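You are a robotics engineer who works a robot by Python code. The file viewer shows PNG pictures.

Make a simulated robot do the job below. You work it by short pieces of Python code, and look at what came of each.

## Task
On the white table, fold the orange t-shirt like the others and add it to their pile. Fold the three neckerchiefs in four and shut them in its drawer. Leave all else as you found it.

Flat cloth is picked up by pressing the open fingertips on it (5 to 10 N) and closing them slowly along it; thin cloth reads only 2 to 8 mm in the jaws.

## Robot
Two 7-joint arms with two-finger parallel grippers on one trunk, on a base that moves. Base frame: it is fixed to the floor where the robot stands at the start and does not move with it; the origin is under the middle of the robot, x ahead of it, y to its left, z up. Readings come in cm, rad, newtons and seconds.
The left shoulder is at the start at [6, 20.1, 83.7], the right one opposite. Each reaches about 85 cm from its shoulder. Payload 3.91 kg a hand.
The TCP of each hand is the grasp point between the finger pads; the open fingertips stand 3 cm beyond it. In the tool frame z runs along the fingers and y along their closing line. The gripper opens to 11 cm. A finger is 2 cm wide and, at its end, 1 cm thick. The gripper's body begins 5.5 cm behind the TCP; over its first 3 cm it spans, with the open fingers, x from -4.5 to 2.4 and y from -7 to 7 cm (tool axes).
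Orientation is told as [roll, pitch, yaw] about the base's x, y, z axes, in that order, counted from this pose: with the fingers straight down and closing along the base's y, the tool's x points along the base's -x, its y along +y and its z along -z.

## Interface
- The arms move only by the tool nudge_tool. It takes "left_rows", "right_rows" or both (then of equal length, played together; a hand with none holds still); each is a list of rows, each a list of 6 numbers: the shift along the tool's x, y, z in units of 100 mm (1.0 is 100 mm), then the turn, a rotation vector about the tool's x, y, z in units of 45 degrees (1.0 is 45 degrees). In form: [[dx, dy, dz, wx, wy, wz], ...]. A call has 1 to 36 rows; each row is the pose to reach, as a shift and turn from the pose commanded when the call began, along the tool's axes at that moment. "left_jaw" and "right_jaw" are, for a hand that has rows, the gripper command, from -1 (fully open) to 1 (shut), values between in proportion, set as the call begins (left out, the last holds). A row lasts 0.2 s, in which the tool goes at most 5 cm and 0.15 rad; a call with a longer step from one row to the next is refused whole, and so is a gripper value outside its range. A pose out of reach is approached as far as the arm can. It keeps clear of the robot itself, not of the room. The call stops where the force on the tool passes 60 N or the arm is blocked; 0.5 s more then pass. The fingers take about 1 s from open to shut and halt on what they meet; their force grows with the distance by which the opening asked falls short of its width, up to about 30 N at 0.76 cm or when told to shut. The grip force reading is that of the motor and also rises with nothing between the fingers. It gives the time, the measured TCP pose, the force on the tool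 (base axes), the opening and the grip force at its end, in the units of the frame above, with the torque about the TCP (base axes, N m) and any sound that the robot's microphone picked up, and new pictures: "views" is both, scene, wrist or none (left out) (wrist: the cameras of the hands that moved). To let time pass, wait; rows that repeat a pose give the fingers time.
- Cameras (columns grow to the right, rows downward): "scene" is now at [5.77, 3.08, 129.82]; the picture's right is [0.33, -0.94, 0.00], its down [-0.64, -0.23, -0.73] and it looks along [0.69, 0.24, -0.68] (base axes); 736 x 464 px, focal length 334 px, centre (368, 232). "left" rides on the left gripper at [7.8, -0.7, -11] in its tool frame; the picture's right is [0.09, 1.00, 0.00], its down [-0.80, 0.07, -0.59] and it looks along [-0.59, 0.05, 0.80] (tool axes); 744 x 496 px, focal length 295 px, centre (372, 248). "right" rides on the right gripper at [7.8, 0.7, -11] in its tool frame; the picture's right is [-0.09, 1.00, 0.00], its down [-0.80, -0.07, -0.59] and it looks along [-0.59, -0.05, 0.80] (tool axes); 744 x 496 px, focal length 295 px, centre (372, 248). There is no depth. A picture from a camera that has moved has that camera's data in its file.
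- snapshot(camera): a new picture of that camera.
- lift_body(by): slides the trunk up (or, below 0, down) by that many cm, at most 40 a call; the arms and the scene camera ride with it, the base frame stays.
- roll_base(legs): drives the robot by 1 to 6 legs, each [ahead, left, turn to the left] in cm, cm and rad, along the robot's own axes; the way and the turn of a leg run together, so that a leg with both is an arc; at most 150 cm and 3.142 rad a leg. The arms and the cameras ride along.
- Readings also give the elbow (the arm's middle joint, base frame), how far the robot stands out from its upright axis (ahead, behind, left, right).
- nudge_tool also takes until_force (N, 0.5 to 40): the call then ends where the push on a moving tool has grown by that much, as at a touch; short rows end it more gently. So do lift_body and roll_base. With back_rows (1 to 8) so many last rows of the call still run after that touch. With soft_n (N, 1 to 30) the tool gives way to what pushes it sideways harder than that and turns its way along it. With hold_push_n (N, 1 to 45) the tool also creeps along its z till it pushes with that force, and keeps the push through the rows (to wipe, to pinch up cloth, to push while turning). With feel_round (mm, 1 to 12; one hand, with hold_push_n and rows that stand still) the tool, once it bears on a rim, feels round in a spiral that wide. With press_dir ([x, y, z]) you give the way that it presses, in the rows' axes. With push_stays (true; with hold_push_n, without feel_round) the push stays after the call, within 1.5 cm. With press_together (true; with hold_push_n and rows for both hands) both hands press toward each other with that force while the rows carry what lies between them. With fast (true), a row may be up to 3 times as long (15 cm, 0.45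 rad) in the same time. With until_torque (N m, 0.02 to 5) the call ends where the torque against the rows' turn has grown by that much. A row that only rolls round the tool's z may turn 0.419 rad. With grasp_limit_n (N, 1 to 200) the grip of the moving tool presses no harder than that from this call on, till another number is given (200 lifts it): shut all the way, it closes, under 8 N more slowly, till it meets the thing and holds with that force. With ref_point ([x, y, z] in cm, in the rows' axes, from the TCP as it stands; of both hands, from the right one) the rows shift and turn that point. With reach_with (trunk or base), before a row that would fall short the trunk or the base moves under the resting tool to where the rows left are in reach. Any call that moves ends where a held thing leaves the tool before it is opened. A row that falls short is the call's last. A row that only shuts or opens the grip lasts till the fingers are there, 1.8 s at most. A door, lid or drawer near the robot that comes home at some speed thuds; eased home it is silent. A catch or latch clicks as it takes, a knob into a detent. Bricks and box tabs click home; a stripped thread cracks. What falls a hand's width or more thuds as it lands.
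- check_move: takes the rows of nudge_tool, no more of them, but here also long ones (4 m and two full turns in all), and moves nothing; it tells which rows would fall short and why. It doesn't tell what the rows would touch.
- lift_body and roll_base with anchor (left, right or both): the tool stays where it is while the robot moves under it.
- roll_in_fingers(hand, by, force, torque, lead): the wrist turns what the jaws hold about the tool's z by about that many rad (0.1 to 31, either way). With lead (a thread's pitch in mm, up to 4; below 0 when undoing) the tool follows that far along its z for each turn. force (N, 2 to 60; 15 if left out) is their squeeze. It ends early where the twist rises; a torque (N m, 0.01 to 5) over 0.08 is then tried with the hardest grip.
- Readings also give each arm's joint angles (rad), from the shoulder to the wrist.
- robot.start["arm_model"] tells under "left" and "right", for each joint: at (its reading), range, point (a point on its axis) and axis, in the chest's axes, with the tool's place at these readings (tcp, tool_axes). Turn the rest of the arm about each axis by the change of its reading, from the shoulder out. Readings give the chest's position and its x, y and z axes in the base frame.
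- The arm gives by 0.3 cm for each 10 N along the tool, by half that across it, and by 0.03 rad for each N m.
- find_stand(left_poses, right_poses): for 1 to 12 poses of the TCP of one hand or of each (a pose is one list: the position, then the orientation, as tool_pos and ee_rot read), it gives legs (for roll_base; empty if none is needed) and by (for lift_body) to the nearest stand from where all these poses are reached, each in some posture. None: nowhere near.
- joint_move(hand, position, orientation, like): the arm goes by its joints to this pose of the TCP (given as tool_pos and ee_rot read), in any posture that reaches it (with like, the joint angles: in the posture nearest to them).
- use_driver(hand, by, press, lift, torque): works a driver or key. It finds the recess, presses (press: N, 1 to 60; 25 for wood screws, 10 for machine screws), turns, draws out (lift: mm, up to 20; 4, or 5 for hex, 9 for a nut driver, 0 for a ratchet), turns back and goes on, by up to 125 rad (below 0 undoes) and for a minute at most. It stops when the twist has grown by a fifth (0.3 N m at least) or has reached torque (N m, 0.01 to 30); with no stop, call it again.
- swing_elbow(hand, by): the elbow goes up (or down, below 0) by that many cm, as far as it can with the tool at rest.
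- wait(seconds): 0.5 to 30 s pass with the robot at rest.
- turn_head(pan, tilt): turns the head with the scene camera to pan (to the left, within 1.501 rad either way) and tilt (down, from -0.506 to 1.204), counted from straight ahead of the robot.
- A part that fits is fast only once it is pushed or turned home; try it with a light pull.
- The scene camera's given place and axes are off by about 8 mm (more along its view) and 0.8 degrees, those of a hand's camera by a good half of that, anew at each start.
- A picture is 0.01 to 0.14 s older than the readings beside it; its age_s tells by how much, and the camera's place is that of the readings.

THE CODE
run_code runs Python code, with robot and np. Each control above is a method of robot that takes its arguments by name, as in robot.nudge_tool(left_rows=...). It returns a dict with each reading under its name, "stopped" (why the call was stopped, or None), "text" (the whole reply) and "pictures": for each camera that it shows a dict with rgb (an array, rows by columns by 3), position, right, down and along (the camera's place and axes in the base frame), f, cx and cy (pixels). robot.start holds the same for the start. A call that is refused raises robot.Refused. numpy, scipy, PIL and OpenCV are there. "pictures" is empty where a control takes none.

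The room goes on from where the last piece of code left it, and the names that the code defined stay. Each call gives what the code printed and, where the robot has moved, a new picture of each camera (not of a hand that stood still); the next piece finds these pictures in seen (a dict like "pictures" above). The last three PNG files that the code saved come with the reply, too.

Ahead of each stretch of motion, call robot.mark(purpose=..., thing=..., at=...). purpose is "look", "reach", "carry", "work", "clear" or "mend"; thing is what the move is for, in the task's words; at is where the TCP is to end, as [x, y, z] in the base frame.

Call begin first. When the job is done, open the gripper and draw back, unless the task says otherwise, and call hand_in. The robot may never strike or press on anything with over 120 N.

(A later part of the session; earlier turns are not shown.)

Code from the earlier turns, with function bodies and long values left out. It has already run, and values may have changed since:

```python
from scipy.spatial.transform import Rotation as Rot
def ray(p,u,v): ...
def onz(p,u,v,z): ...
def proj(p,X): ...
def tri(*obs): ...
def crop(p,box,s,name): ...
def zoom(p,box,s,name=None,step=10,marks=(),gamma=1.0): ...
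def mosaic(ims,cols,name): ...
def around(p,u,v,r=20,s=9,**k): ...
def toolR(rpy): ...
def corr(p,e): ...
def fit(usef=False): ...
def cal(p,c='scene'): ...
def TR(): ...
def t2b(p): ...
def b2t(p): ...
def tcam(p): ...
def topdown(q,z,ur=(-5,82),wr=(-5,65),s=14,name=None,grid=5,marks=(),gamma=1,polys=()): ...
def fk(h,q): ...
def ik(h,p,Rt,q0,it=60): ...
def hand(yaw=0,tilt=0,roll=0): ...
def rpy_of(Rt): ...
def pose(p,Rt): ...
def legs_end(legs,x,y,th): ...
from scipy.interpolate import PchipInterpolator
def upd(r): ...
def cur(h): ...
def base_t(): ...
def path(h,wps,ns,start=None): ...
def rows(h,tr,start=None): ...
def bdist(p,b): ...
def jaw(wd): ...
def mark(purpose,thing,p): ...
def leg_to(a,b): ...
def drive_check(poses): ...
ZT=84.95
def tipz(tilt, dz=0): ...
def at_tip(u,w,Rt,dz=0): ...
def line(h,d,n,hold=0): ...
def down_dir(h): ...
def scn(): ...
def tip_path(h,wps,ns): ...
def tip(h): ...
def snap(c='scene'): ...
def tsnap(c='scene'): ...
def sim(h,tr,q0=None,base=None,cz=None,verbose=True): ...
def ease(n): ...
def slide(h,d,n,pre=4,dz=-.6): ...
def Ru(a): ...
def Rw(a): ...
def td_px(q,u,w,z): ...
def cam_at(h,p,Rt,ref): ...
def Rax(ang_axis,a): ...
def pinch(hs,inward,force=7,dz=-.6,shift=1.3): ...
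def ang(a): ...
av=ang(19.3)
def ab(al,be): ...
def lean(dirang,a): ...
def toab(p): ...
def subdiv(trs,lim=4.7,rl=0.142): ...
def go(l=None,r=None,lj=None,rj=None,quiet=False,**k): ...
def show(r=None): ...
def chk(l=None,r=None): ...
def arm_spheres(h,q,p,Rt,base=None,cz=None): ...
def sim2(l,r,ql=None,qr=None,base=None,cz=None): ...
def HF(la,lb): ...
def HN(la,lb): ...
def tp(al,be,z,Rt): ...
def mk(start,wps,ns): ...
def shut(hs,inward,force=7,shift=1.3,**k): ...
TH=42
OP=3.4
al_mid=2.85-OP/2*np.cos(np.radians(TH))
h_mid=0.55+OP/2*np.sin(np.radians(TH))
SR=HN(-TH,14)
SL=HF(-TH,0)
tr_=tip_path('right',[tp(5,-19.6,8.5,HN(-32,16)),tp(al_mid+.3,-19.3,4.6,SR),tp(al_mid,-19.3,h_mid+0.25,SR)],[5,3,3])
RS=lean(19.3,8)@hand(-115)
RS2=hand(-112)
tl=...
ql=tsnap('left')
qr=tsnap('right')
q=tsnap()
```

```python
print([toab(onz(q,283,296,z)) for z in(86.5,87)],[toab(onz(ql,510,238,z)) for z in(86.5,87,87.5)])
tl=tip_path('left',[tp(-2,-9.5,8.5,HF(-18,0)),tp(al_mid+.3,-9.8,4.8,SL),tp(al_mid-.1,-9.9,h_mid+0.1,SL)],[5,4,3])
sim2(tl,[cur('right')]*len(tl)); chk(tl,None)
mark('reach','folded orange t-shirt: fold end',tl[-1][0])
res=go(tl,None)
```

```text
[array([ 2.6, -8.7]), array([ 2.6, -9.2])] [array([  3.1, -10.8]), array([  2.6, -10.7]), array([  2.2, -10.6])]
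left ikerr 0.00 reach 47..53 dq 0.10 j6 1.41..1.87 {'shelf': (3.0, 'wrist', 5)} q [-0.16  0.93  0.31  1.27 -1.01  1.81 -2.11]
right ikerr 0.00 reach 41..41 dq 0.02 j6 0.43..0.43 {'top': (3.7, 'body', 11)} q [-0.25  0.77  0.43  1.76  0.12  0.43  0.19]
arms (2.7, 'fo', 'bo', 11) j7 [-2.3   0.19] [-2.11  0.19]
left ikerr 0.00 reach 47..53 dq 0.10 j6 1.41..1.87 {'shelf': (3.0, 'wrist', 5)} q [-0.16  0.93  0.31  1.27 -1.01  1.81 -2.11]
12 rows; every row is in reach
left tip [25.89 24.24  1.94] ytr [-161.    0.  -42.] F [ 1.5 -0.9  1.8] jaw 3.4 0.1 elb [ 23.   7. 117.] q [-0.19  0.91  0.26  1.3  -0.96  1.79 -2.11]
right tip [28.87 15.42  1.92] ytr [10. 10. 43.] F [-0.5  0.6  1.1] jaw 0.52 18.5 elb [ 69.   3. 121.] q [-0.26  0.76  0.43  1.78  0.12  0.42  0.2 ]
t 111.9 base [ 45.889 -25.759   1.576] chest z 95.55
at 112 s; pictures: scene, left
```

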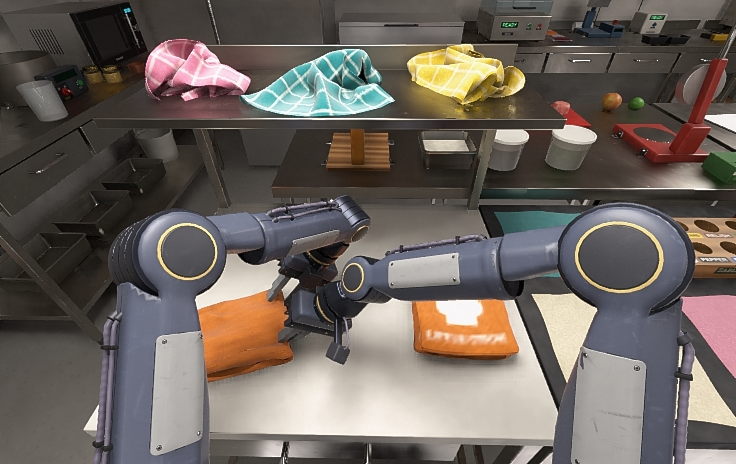

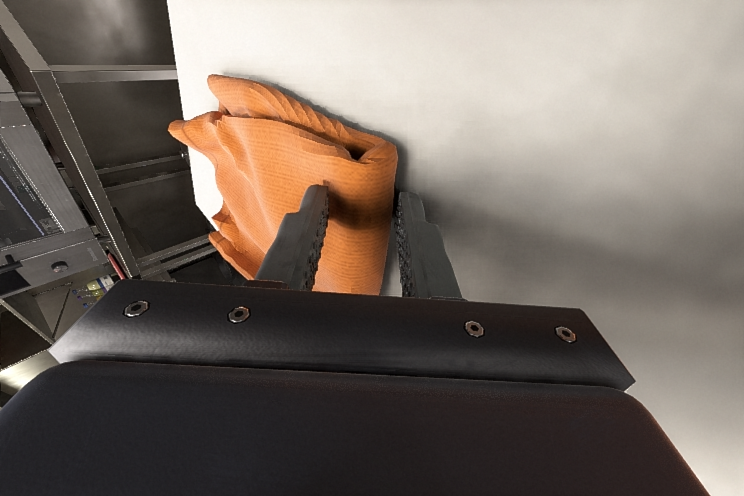

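```python
res=go(line('left',np.r_[-0.55*av,-0.05],1,4),None,lj=1,grasp_limit_n=20)
ql=tsnap('left'); zoom(ql,(160,50,460,300),4,'a.png',step=50)
```

```text
left tip [25.29 24.07  1.88] ytr [-161.   -0.  -42.] F [ 0.1 -1.   1.2] jaw 0.78 18.4 elb [ 23.   6. 117.] q [-0.18  0.89  0.26  1.31 -0.96  1.78 -2.11]
right tip [28.85 15.43  1.91] ytr [10. 10. 43.] F [-0.3  0.8  1.3] jaw 0.52 18.6 elb [ 69.   3. 121.] q [-0.26  0.76  0.43  1.78  0.12  0.42  0.2 ]
t 113.4 base [ 45.88  -25.755   1.576] chest z 95.54
at 113 s; pictures: scene, left, a.png
```

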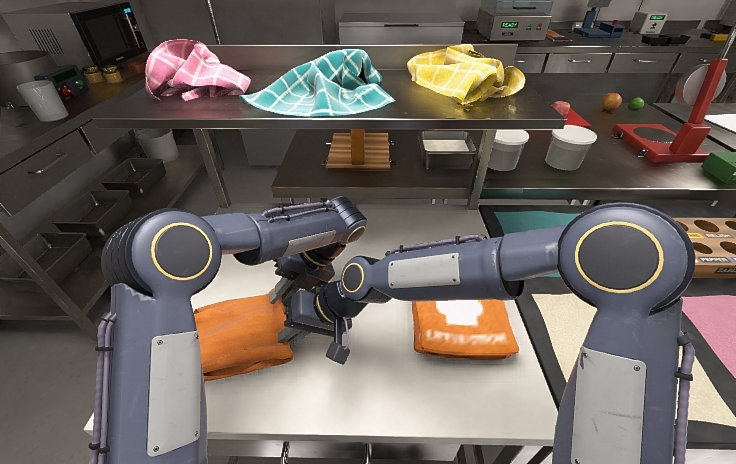

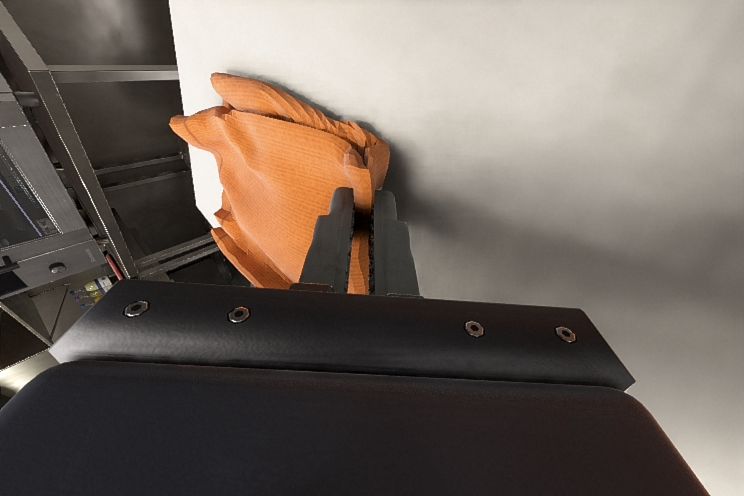

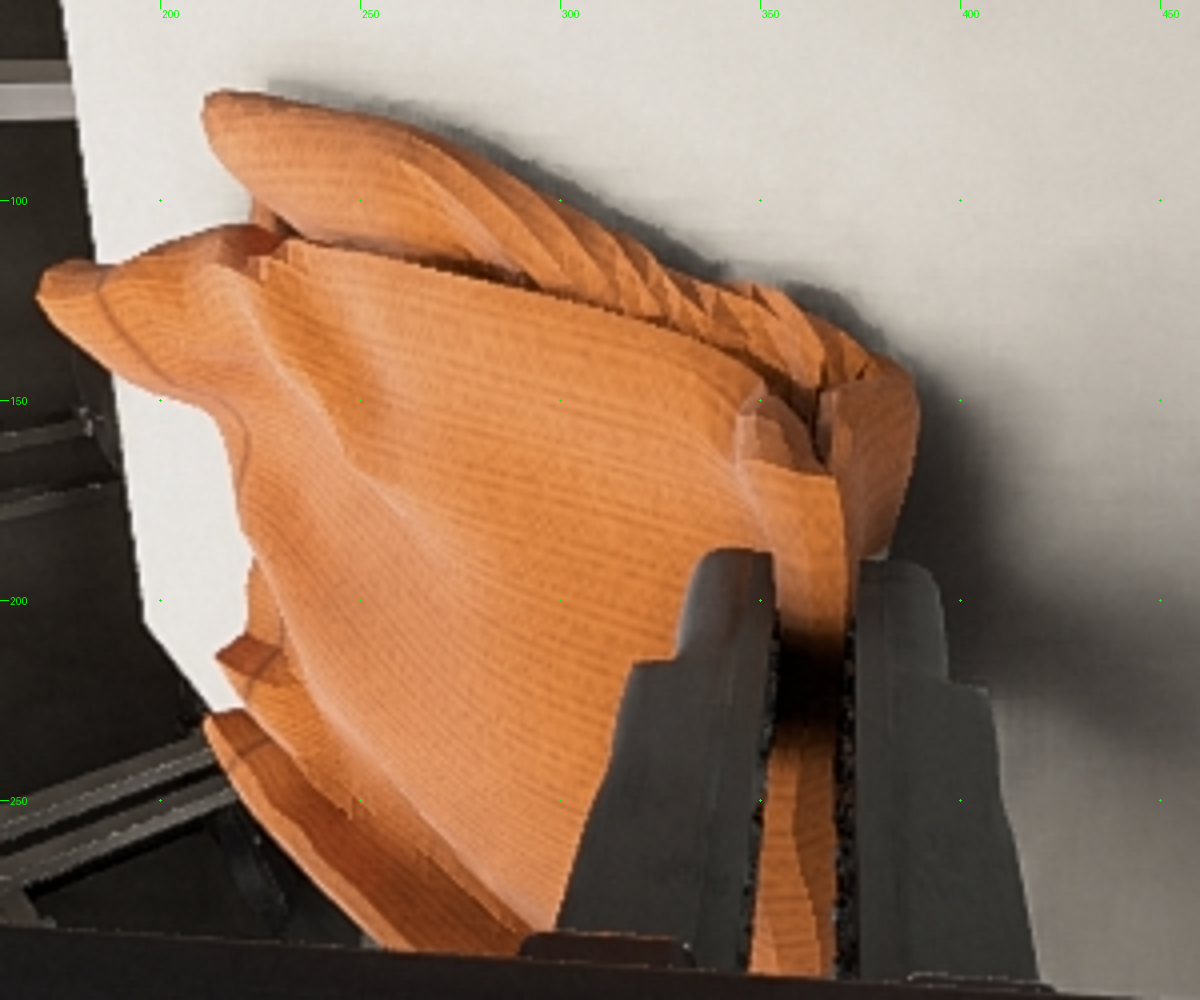

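```python
PL0,PR0=cur('left'),cur('right'); M0=(tip('left')+tip('right'))/2+[0,0,ZT]
def pair(u,w,z,yaw,ln):
    G=Rot.from_euler('z',np.radians(yaw)).as_matrix()@lean(19.3,ln+42); M=np.array([u,w,ZT+z])
    return (M+G@(PL0[0]-M0),G@PL0[1]),(M+G@(PR0[0]-M0),G@PR0[1])
def pair_path(start,wps,ns):
    ts=np.r_[0,np.cumsum(ns)]; V=PchipInterpolator(ts,np.array([start]+wps,float))(np.arange(1,ts[-1]+1))
    ps=[pair(*v) for v in V]; return [p[0] for p in ps],[p[1] for p in ps]
s0=(M0[0],M0[1],M0[2]-ZT,0,-42); s1=(47,17,28,70.7,12)
tl,tr_=pair_path(s0,[(27,18,10,3,-34),(30,15.5,22,18,-15),(39,15,27.5,48,0),s1],[4,5,5,5])
a_,b_=sim2(tl,tr_); chk(tl,tr_)
bs2=(61.2,-30.5,np.pi/2)
s2=(62.3,12.2,28,70.7,12)
t2l,t2r=pair_path(s2,[(62.3,28.5,26,70.7,38),(62.3,24,19,70.7,42),(62.3,13.8,6.3,70.7,54)],[6,4,6])
sim2(t2l,t2r,a_,b_,base=bs2)
```

```text
left ikerr 0.00 reach 52..56 dq 0.15 j6 1.69..1.96 {'shelf': (1.6, 'cam', 7)} q [-0.51  0.38  0.35  1.19 -0.52  1.69 -0.8 ]
right ikerr 0.00 reach 42..54 dq 0.15 j6 0.48..1.61 {} q [-0.31  0.24  0.38  1.29 -0.29  1.53 -0.96]
arms (1.2, 'fo', 'bo', 6) j7 [-2.19 -0.96] [-0.8   0.43]
left ikerr 0.00 reach 52..56 dq 0.15 j6 1.69..1.96 {'shelf': (1.6, 'cam', 7)} q [-0.51  0.38  0.35  1.19 -0.52  1.69 -0.8 ]
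right ikerr 0.00 reach 42..54 dq 0.15 j6 0.48..1.61 {} q [-0.31  0.24  0.38  1.29 -0.29  1.53 -0.96]
19 rows; every row is in reach
left ikerr 0.00 reach 27..55 dq 0.24 j6 0.76..1.60 {} q [-0.69  0.41  0.09  2.29 -1.81  0.84  0.61]
right ikerr 0.00 reach 24..54 dq 0.45 j6 0.35..1.43 {} q [-0.46  0.23  0.06  2.4  -2.25  0.5   0.79]
arms (2.9, 'bo', 'bo', 0) j7 [-0.87 -1.08] [0.61 0.79]
at 114 s; pictures: scene
```

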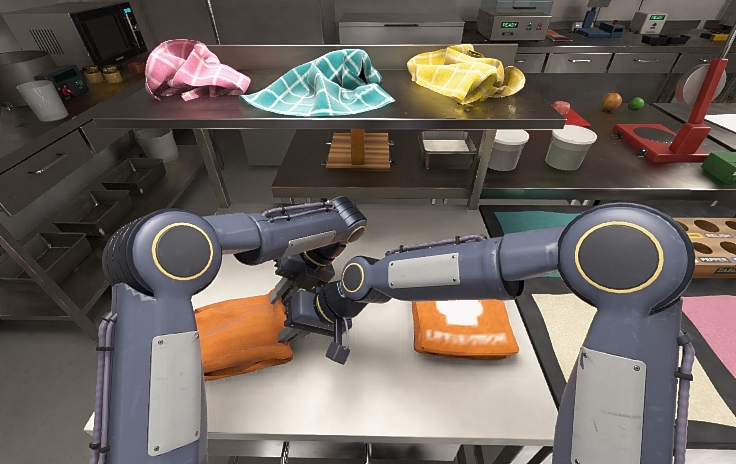

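```python
tl,tr_=pair_path(s0,[(27,17.3,10,3,-33),(30,14.8,22,20,-14),(39,14.5,27.5,48,0),s1],[4,5,5,5])
sim2(tl,tr_)
mark('carry','folded orange t-shirt',[62.3,13.8,93])
res=go(tl,tr_,lj=1,rj=1,grasp_limit_n=25)
```

```text
left ikerr 0.00 reach 51..55 dq 0.14 j6 1.69..1.94 {'shelf': (2.5, 'wrist', 4)} q [-0.51  0.38  0.36  1.19 -0.52  1.69 -0.8 ]
right ikerr 0.00 reach 42..53 dq 0.14 j6 0.48..1.60 {} q [-0.31  0.24  0.36  1.29 -0.29  1.53 -0.96]
arms (1.6, 'fo', 'bo', 5) j7 [-2.17 -0.96] [-0.8   0.44]
left tip [42.41 16.92 27.69] ytr [-90.  -0.  12.] F [ 0.7 -0.6 -0.2] jaw 0.67 25.2 elb [ 21.  -9. 127.] q [-0.52  0.37  0.35  1.2  -0.52  1.7  -0.79]
right tip [51.73 17.1  28.15] ytr [ 93.  14. -12.] F [-0.6  0.1  0.4] jaw 0.44 29.8 elb [ 75. -12. 127.] q [-0.32  0.22  0.35  1.31 -0.29  1.52 -0.96]
t 118.0 base [ 45.88  -25.755   1.576] chest z 95.54
at 118 s; pictures: scene, right, left
```

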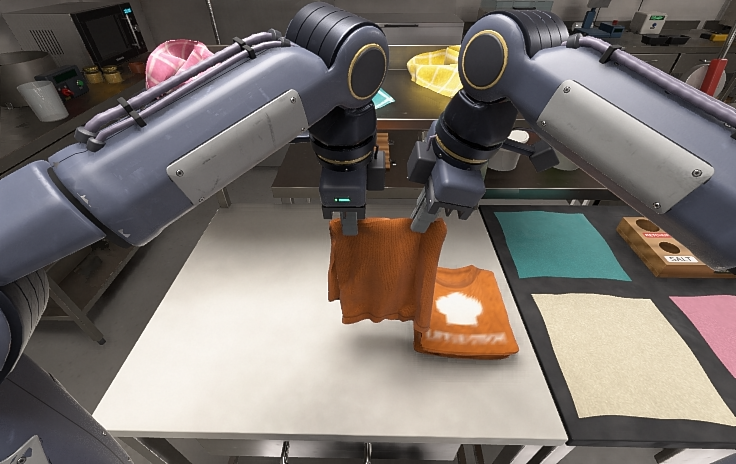

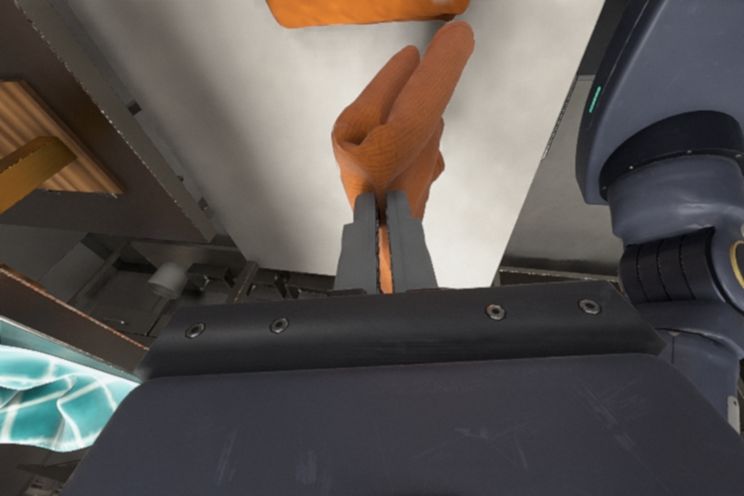

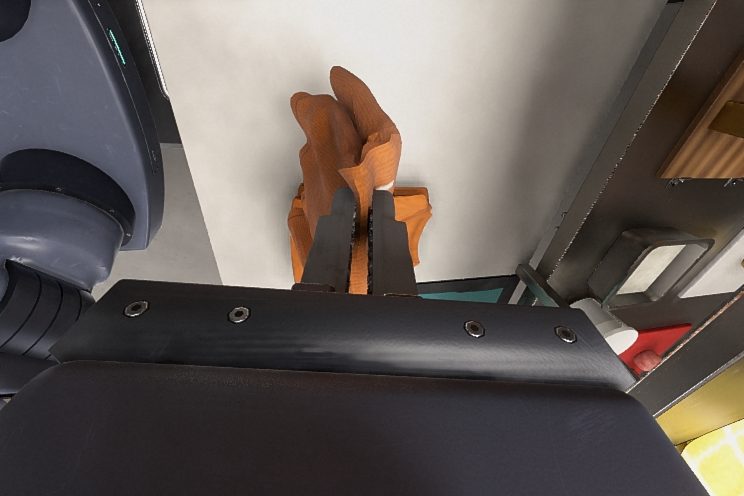

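```python
ql=tcam(cal(seen['left'],'left')); qr=tcam(cal(seen['right'],'right')); q=scn()
for n,o in {'hem L':[(q,343,323),(ql,293,97)],'sh L':[(q,329,299),(ql,335,67)],'hem R':[(q,425,333),(qr,466,22)]}.items():
    X,e=tri(*o); print(n,X.round(1),e)
for n,uv in dict(nl=(417,351),nr=(519,353),c1=(440,269),c2=(474,265),fr=(494,273),nm=(468,355)).items(): print(n,[onz(q,*uv,z).round(1) for z in(88.3,89)])
```

```text
hem L [40.8 13.5 94.8] [array([ 0.7, -0.3]), array([-0.7, -1.6])]
sh L [38.1 17.2 96.3] [array([ 0.2, -0.1]), array([-0.2, -0.5])]
hem R [54.6 13.1 92.6] [array([0.3, 0.2]), array([-0.4,  0.6])]
nl [array([53.5, 12.3, 88.3]), array([53.4, 11.9, 89. ])]
nr [array([71.3, 12.2, 88.3]), array([71. , 11.8, 89. ])]
c1 [array([60.4, 32.2, 88.3]), array([60.2, 31.6, 89. ])]
c2 [array([68.2, 33.5, 88.3]), array([67.9, 32.9, 89. ])]
fr [array([72.1, 31.2, 88.3]), array([71.7, 30.5, 89. ])]
nm [array([62.3, 11.6, 88.3]), array([62.1, 11.2, 89. ])]
at 118 s; pictures: none, as the robot has not moved
```

```python
b=base_t()
res=upd(robot.roll_base(legs=[leg_to(b,(b[0]+15.5,-30.3,np.pi/2))])); show()
M=(tip('left')+tip('right'))/2; print(M)
s2=(M[0],M[1],M[2],70.7+np.degrees(base_t()[2]-b[2]),12)
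t2l,t2r=pair_path(s2,[(62.6,22,28,70.7,30),(62.6,30.3,25.5,70.7,44)],[4,5])
sim2(t2l,t2r); chk(t2l,t2r)
```

```text
left tip [58.27 12.39 27.7 ] ytr [-90.  -0.  12.] F [ 0.1 -0.  -0.2] jaw 0.67 24.3 elb [ 36. -13. 127.] q [-0.53  0.37  0.35  1.2  -0.52  1.7  -0.79]
right tip [67.57 12.55 28.15] ytr [ 92.  14. -12.] F [-0.5  0.6  0.1] jaw 0.44 30.1 elb [ 91. -17. 127.] q [-0.32  0.22  0.36  1.31 -0.28  1.52 -0.96]
t 121.2 base [ 61.516 -30.063   1.566] chest z 95.54
[62.919 12.471 27.925]
left ikerr 0.00 reach 52..54 dq 0.09 j6 1.03..1.61 {'shelf': (3.9, 'body', 8)} q [-0.45  0.49  0.23  1.29 -0.93  1.03 -0.72]
right ikerr 0.00 reach 51..52 dq 0.09 j6 0.82..1.44 {'shelf': (3.5, 'body', 8)} q [-0.27  0.39  0.27  1.35 -0.61  0.82 -1.04]
arms (2.9, 'bo', 'bo', 0) j7 [-0.82 -1.05] [-0.72 -0.99]
left ikerr 0.00 reach 52..54 dq 0.09 j6 1.03..1.61 {'shelf': (3.9, 'body', 8)} q [-0.45  0.49  0.23  1.29 -0.93  1.03 -0.72]
right ikerr 0.00 reach 51..52 dq 0.09 j6 0.82..1.44 {'shelf': (3.5, 'body', 8)} q [-0.27  0.39  0.27  1.35 -0.61  0.82 -1.04]
9 rows; every row is in reach
at 121 s; pictures: scene, right, left
```

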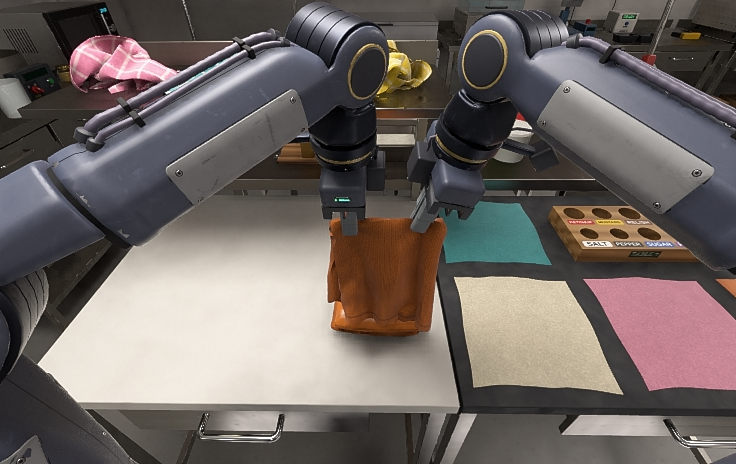

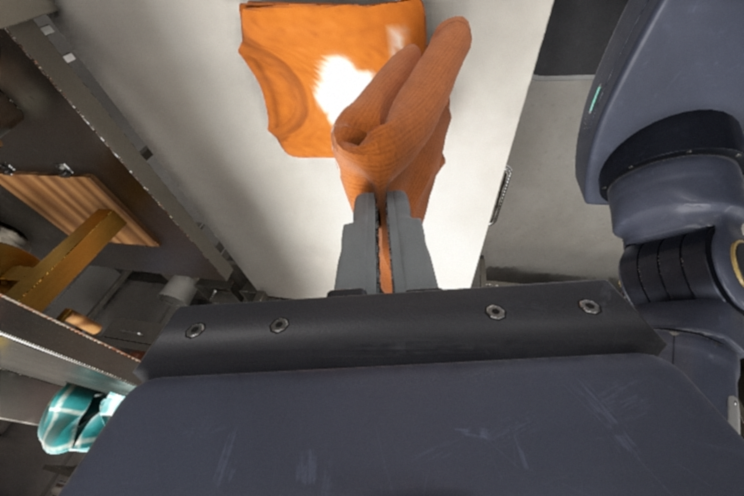

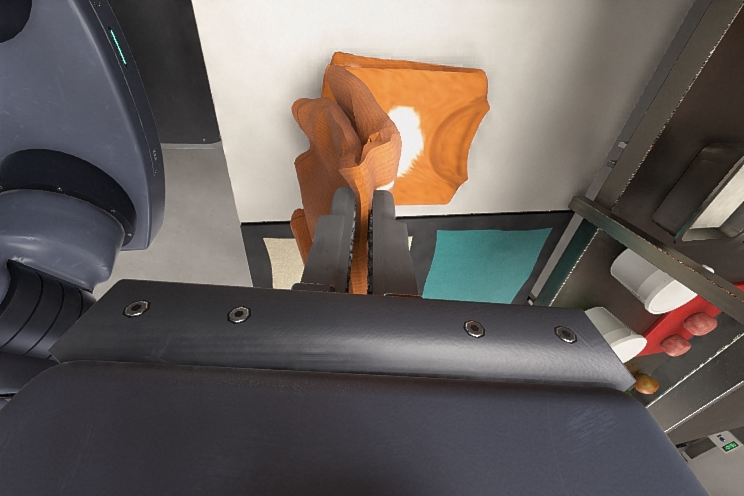

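```python
t2l,t2r=pair_path(s2,[(62.6,22,28,70.7,30),(62.6,31,25.8,70.7,45)],[4,5]); sim2(t2l,t2r)
s3=(62.6,31,25.8,70.7,45)
res=go(t2l,t2r)
```

```text
left ikerr 0.00 reach 52..54 dq 0.09 j6 1.02..1.61 {'shelf': (3.4, 'body', 8)} q [-0.45  0.5   0.22  1.27 -0.94  1.02 -0.72]
right ikerr 0.00 reach 51..52 dq 0.08 j6 0.81..1.44 {'shelf': (2.9, 'body', 8)} q [-0.27  0.4   0.27  1.34 -0.62  0.81 -1.04]
arms (2.9, 'bo', 'bo', 0) j7 [-0.82 -1.05] [-0.72 -0.99]
left tip [57.86 30.96 25.55] ytr [-90.   0.  45.] F [ 0.2 -0.5 -0.3] jaw 0.67 24.4 elb [ 38. -10. 126.] q [-0.47  0.49  0.22  1.28 -0.94  1.03 -0.71]
right tip [67.19 31.02 26.09] ytr [100.  10. -46.] F [-0.9  0.5 -0.1] jaw 0.41 30.2 elb [ 89. -12. 126.] q [-0.27  0.38  0.27  1.35 -0.62  0.81 -1.04]
t 124.5 base [ 61.498 -30.055   1.566] chest z 95.54
at 124 s; pictures: scene, right, left
```

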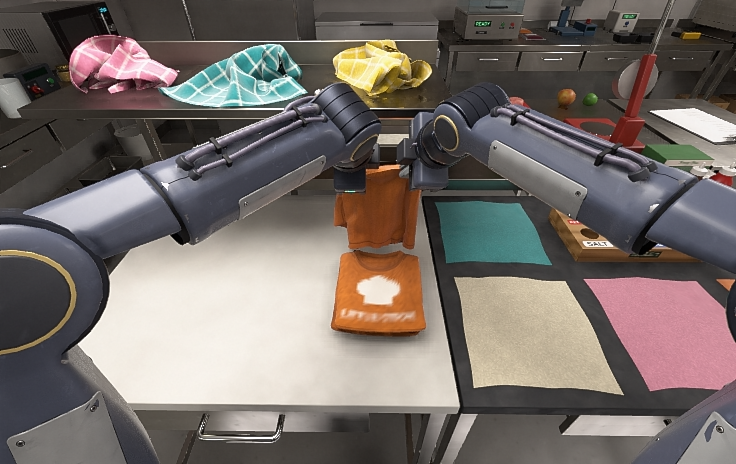

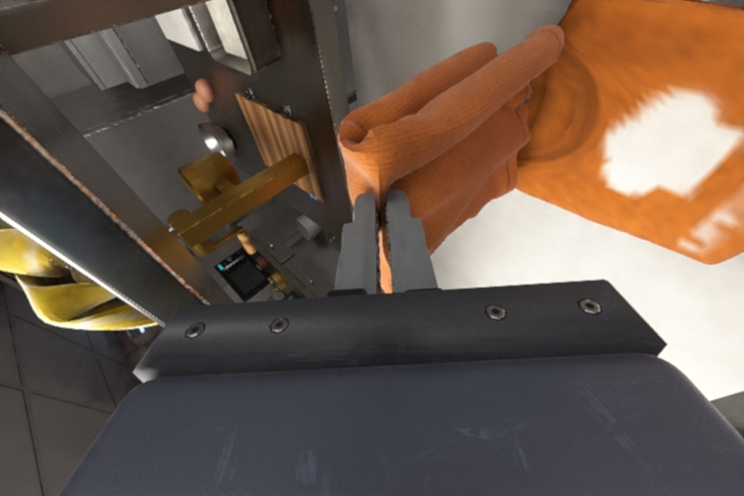

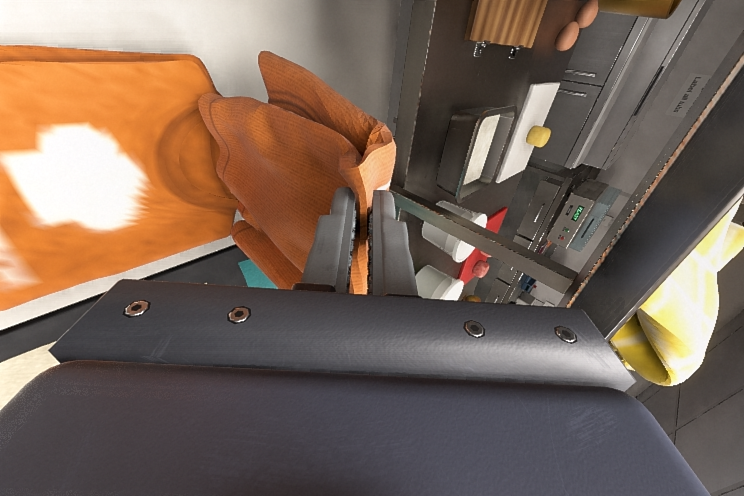

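```python
ql=tcam(cal(seen['left'],'left')); qr=tcam(cal(seen['right'],'right')); q=scn()
for n,o in {'hem L':[(q,349,248),(ql,200,99)],'sh L':[(q,335,225),(ql,261,53)],'hem R':[(q,409,249),(qr,559,31)]}.items():
    X,e=tri(*o); print(n,X.round(1),e)
topdown(q,88.6,ur=(48,78),wr=(5,45),s=24,name='a.png'); zoom(q,(310,150,450,350),5,'b.png',step=20)
```

```text
hem L [56.3 30.2 92.2] [array([ 0.5, -0.3]), array([-1.2, -1.7])]
sh L [52.9 34.3 95.4] [array([-0.1,  0.1]), array([0.2, 0.4])]
hem R [69.8 31.7 90.4] [array([0.6, 0.5]), array([-2.2,  2.3])]
at 124 s; pictures: a.png, b.png
```

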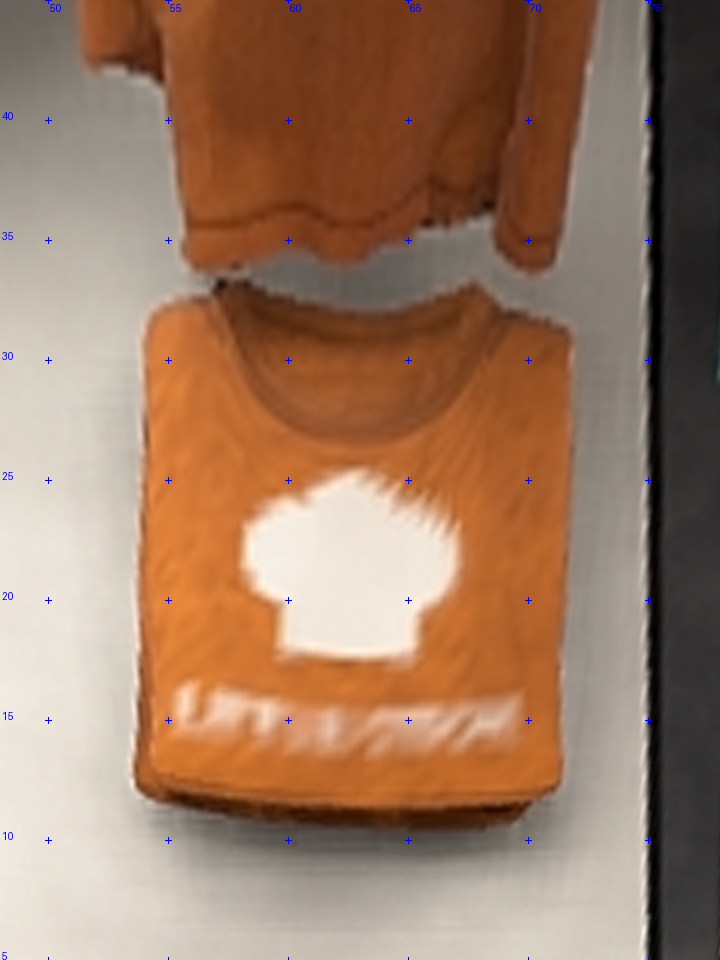

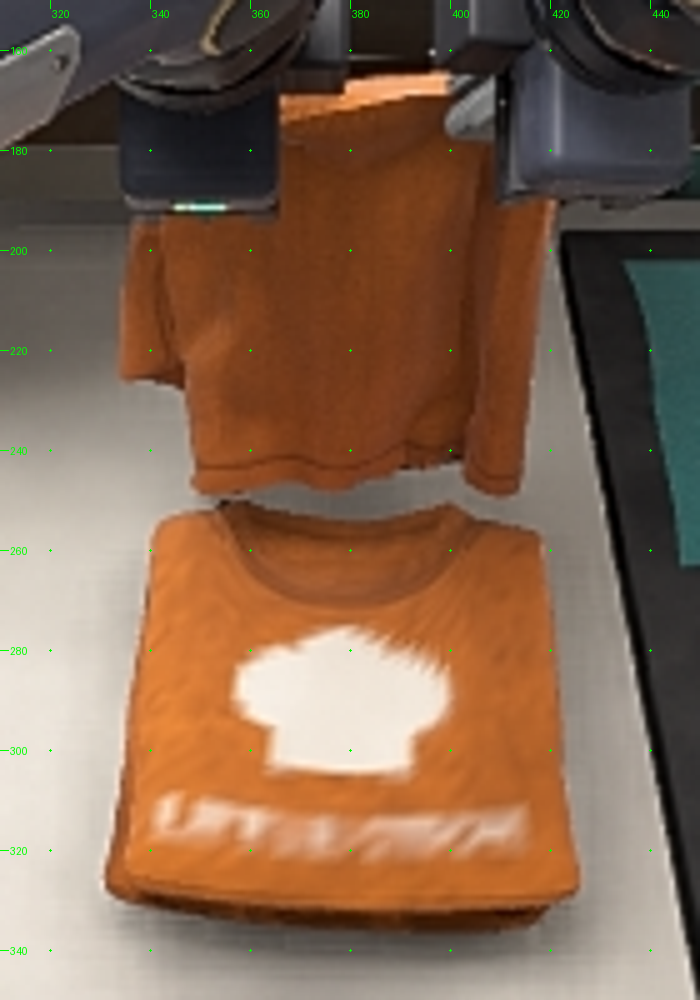

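```python
s4=(63.2,15.0,8.6,70.0,56)
t2l,t2r=pair_path(s3,[(63.4,33.2,22.3,70.3,50),(63.4,29,21,70,50),(63.4,24,18.5,70,51),(63.3,18.7,13.7,70,53),s4],[3,3,3,3,3]); sim2(t2l,t2r); chk(t2l,t2r)
mark('carry','folded orange t-shirt onto the pile',[63,13.8,93])
res=go(t2l,t2r)
```

```text
left ikerr 0.00 reach 28..52 dq 0.14 j6 0.78..0.94 {'shelf': (2.2, 'body', 1)} q [-0.71  0.37  0.08  2.25 -1.78  0.84  0.55]
right ikerr 0.00 reach 24..50 dq 0.25 j6 0.37..0.71 {'shelf': (1.9, 'body', 1)} q [-0.51  0.18  0.01  2.37 -2.18  0.48  0.71]
arms (2.9, 'bo', 'bo', 0) j7 [-0.67 -1.02] [0.55 0.71]
left ikerr 0.00 reach 28..52 dq 0.14 j6 0.78..0.94 {'shelf': (2.2, 'body', 1)} q [-0.71  0.37  0.08  2.25 -1.78  0.84  0.55]
right ikerr 0.00 reach 24..50 dq 0.25 j6 0.37..0.71 {'shelf': (1.9, 'body', 1)} q [-0.51  0.18  0.01  2.37 -2.18  0.48  0.71]
15 rows; every row is in reach
left tip [58.54 15.16  8.33] ytr [-91.   0.  56.] F [ 0.1 -0.4  0.3] jaw 0.67 24.6 elb [ 38. -15. 128.] q [-0.71  0.37  0.09  2.26 -1.77  0.85  0.55]
right tip [67.88 14.81  8.8 ] ytr [101.   8. -57.] F [-0.4  0.7  0.3] jaw 0.41 30.0 elb [ 91. -19. 128.] q [-0.48  0.16  0.06  2.38 -2.15  0.49  0.68]
t 130.1 base [ 61.498 -30.055   1.566] chest z 95.54
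at 130 s; pictures: scene, right, left
```

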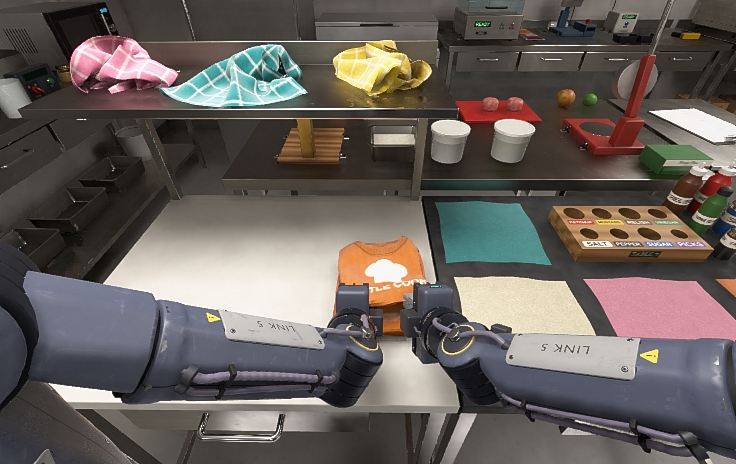

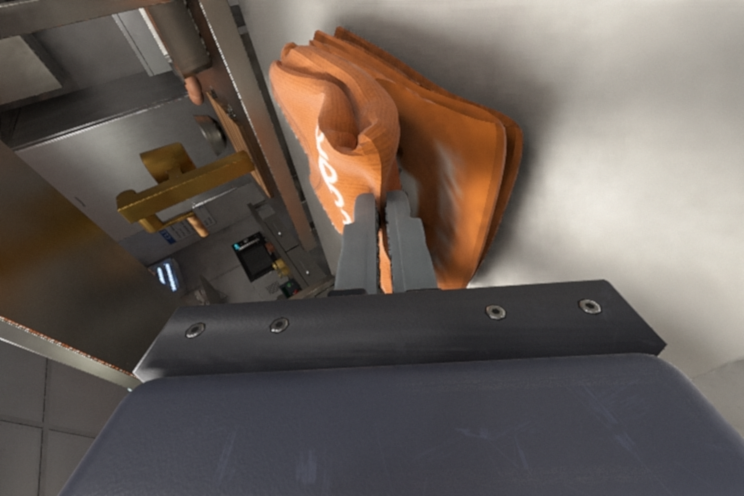

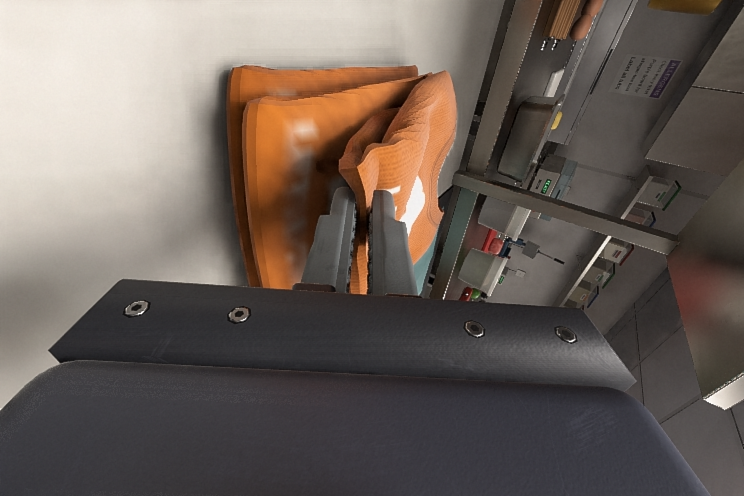

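```python
ql=tcam(cal(seen['left'],'left')); qr=tcam(cal(seen['right'],'right')); q=scn()
for n,o in {'sh L':[(q,339,251),(ql,440,73)],'col R':[(q,405,236),(ql,444,214)]}.items():
    X,e=tri(*o); print(n,X.round(1),e)
topdown(q,91,ur=(48,78),wr=(5,45),s=24,name='a.png',polys=[[(53.7,11.8),(71.4,11.8),(71.8,31.3),(54.1,32),(53.7,11.8)]])
```

```text
sh L [53.9 32.  89.3] [array([1.1, 0.5]), array([ 2.2, -3.2])]
col R [68.7 34.9 91.9] [array([-0.6, -0.7]), array([-1.4,  1. ])]
at 130 s; pictures: a.png
```

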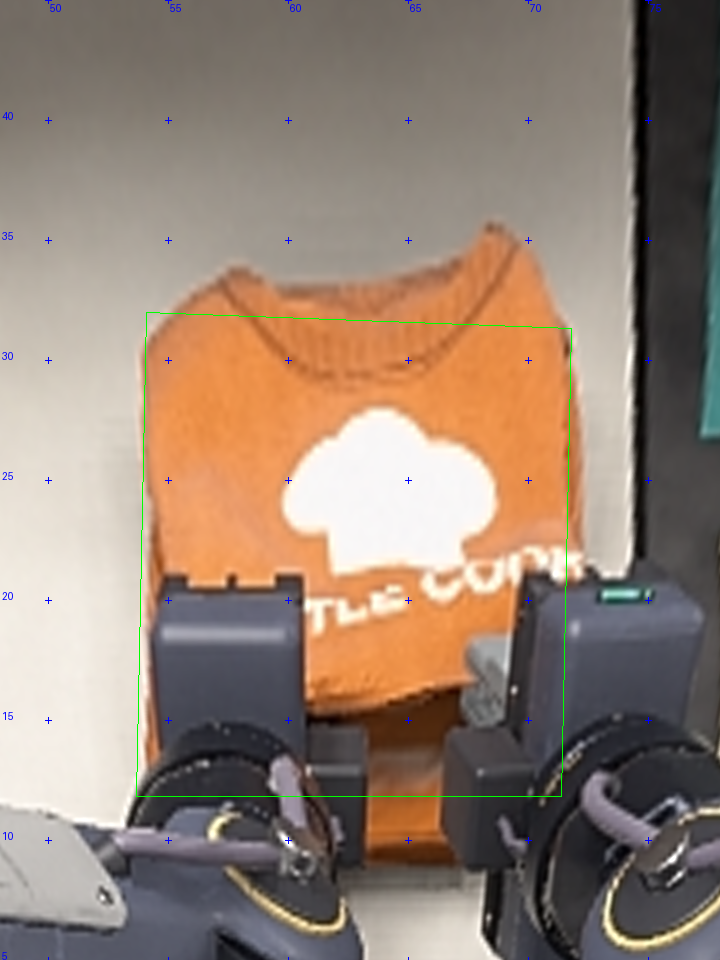

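```python
s5=(62.7,12.9,6.2,65.5,58)
t2l,t2r=pair_path(s4,[s5],[4]); sim2(t2l,t2r); chk(t2l,t2r)
res=go(t2l,t2r)
q=tsnap(); topdown(q,91,ur=(48,78),wr=(5,45),s=24,name='a.png',polys=[[(53.7,11.8),(71.4,11.8),(71.8,31.3),(54.1,32),(53.7,11.8)]])
```

```text
left ikerr 0.00 reach 24..27 dq 0.06 j6 0.84..0.85 {} q [-0.68  0.39  0.08  2.38 -2.02  0.85  0.76]
right ikerr 0.00 reach 21..24 dq 0.08 j6 0.55..0.74 {} q [-0.53  0.27  0.12  2.47 -2.22  0.74  0.91]
arms (2.9, 'bo', 'bo', 0) j7 [0.6  0.76] [0.76 0.91]
left ikerr 0.00 reach 24..27 dq 0.06 j6 0.84..0.85 {} q [-0.68  0.39  0.08  2.38 -2.02  0.85  0.76]
right ikerr 0.00 reach 21..24 dq 0.08 j6 0.55..0.74 {} q [-0.53  0.27  0.12  2.47 -2.22  0.74  0.91]
4 rows; every row is in reach
left tip [58.05 13.39  5.97] ytr [-95.   0.  58.] F [ 0.4 -0.3  0.1] jaw 0.67 25.2 elb [ 38. -14. 128.] q [-0.68  0.39  0.09  2.38 -2.01  0.86  0.76]
right tip [67.31 12.51  6.52] ytr [ 97.   8. -59.] F [-0.5  1.6  0.6] jaw 0.41 29.7 elb [ 89. -17. 128.] q [-0.52  0.26  0.12  2.48 -2.22  0.73  0.91]
t 131.3 base [ 61.498 -30.055   1.566] chest z 95.54
at 131 s; pictures: scene, right, left, a.png
```

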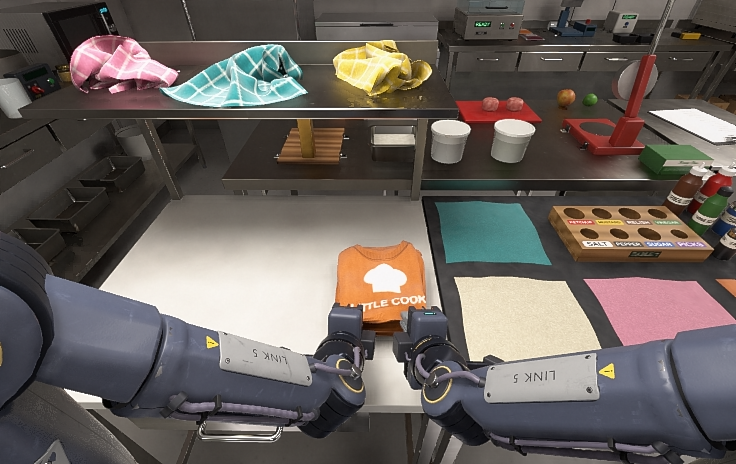

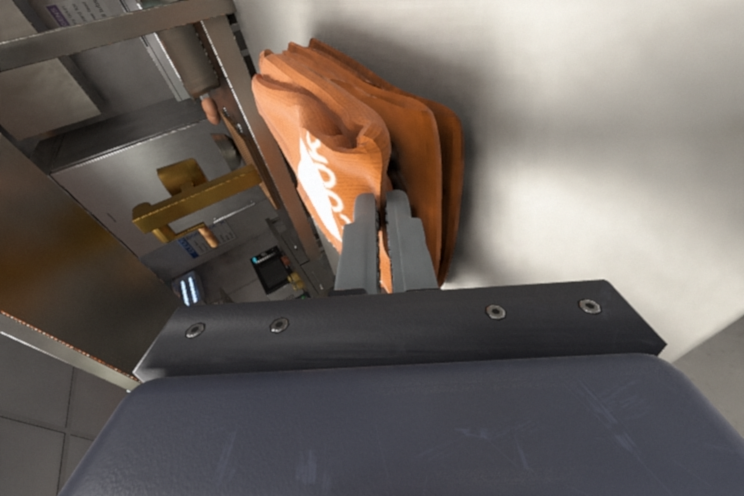

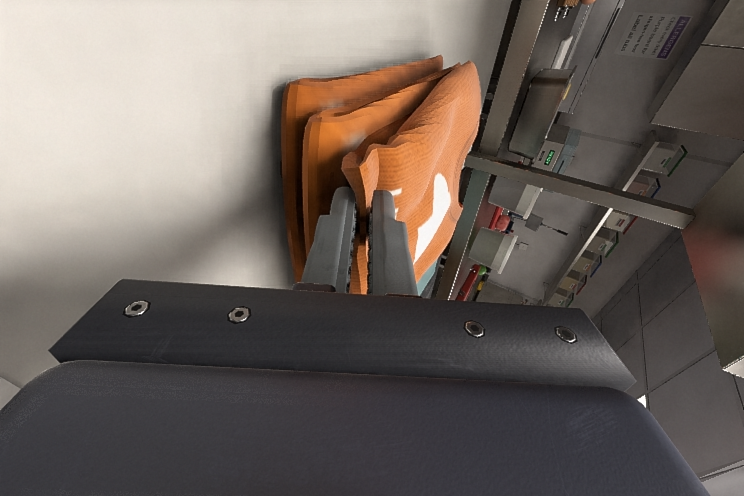

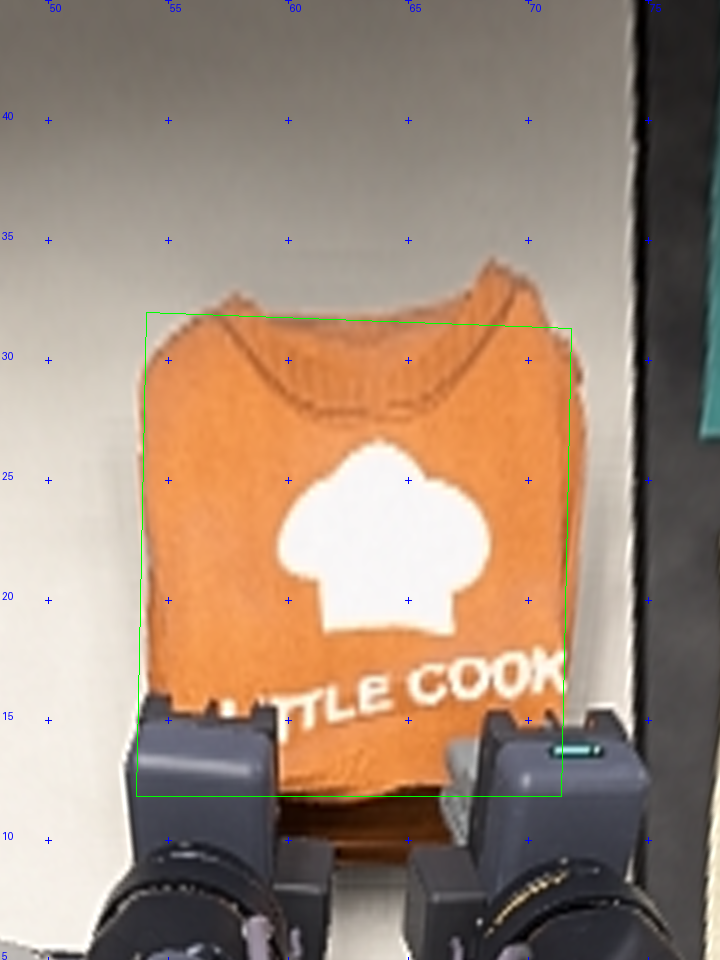

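```python
def back(h,d,dz=0):
    p,Rt=cur(h); return (p-Rt[:,2]*d+[0,0,dz],Rt)
tl=path('left',[cur('left'),back('left',3.3,0.2),(back('left',4,4)[0]+[-2,0,0],Ru(35)@hand(-90)),(np.array([42,5,104]),Ru(10)@hand(-60))],[2,3,3,5])
tr_=path('right',[cur('right'),back('right',3.3,0.2),(back('right',4,4)[0]+[2,0,0],Ru(35)@hand(90)),(np.array([82,5,104]),Ru(10)@hand(60))],[2,3,3,5])
sim2(tl,tr_); chk(tl,tr_)
mark('clear','folded orange t-shirt',tr_[-1][0])
res=go(tl,tr_,lj=jaw(2.4),rj=jaw(2.4))
q=tsnap(); topdown(q,91,ur=(48,78),wr=(5,45),s=24,name='a.png',polys=[[(53.7,11.8),(71.4,11.8),(71.8,31.3),(54.1,32),(53.7,11.8)]]); zoom(q,(310,220,450,350),7,'b.png',step=20)
```

```text
left ikerr 0.00 reach 23..38 dq 0.34 j6 0.78..1.33 {} q [-0.44 -0.08 -0.06  1.88 -0.41  1.33 -0.59]
right ikerr 0.00 reach 20..38 dq 0.47 j6 0.65..1.33 {} q [-0.42 -0.09 -0.05  1.88 -0.4   1.33 -0.63]
arms (2.9, 'bo', 'bo', 0) j7 [-0.59 -0.63] [0.76 0.91]
left ikerr 0.00 reach 23..38 dq 0.18 j6 0.78..1.33 {} q [-0.44 -0.08 -0.05  1.88 -0.4   1.33 -0.59]
right ikerr 0.00 reach 20..38 dq 0.24 j6 0.65..1.33 {} q [-0.41 -0.09 -0.05  1.88 -0.4   1.33 -0.63]
16 rows; every row is in reach
left tip [42.    5.54 16.13] ytr [-60.   5.   9.] F [-0.1 -0.3  0.1] jaw 2.37 0.2 elb [ 28. -27. 127.] q [-0.43 -0.09 -0.03  1.88 -0.4   1.33 -0.58]
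right tip [81.99  5.39 16.14] ytr [60.  5. -9.] F [-0.1  0.4  0.1] jaw 2.41 0.0 elb [ 94. -27. 127.] q [-0.4  -0.1  -0.04  1.88 -0.4   1.33 -0.62]
t 136.0 base [ 61.498 -30.055   1.566] chest z 95.54
at 136 s; pictures: scene, right, left, a.png, b.png
```

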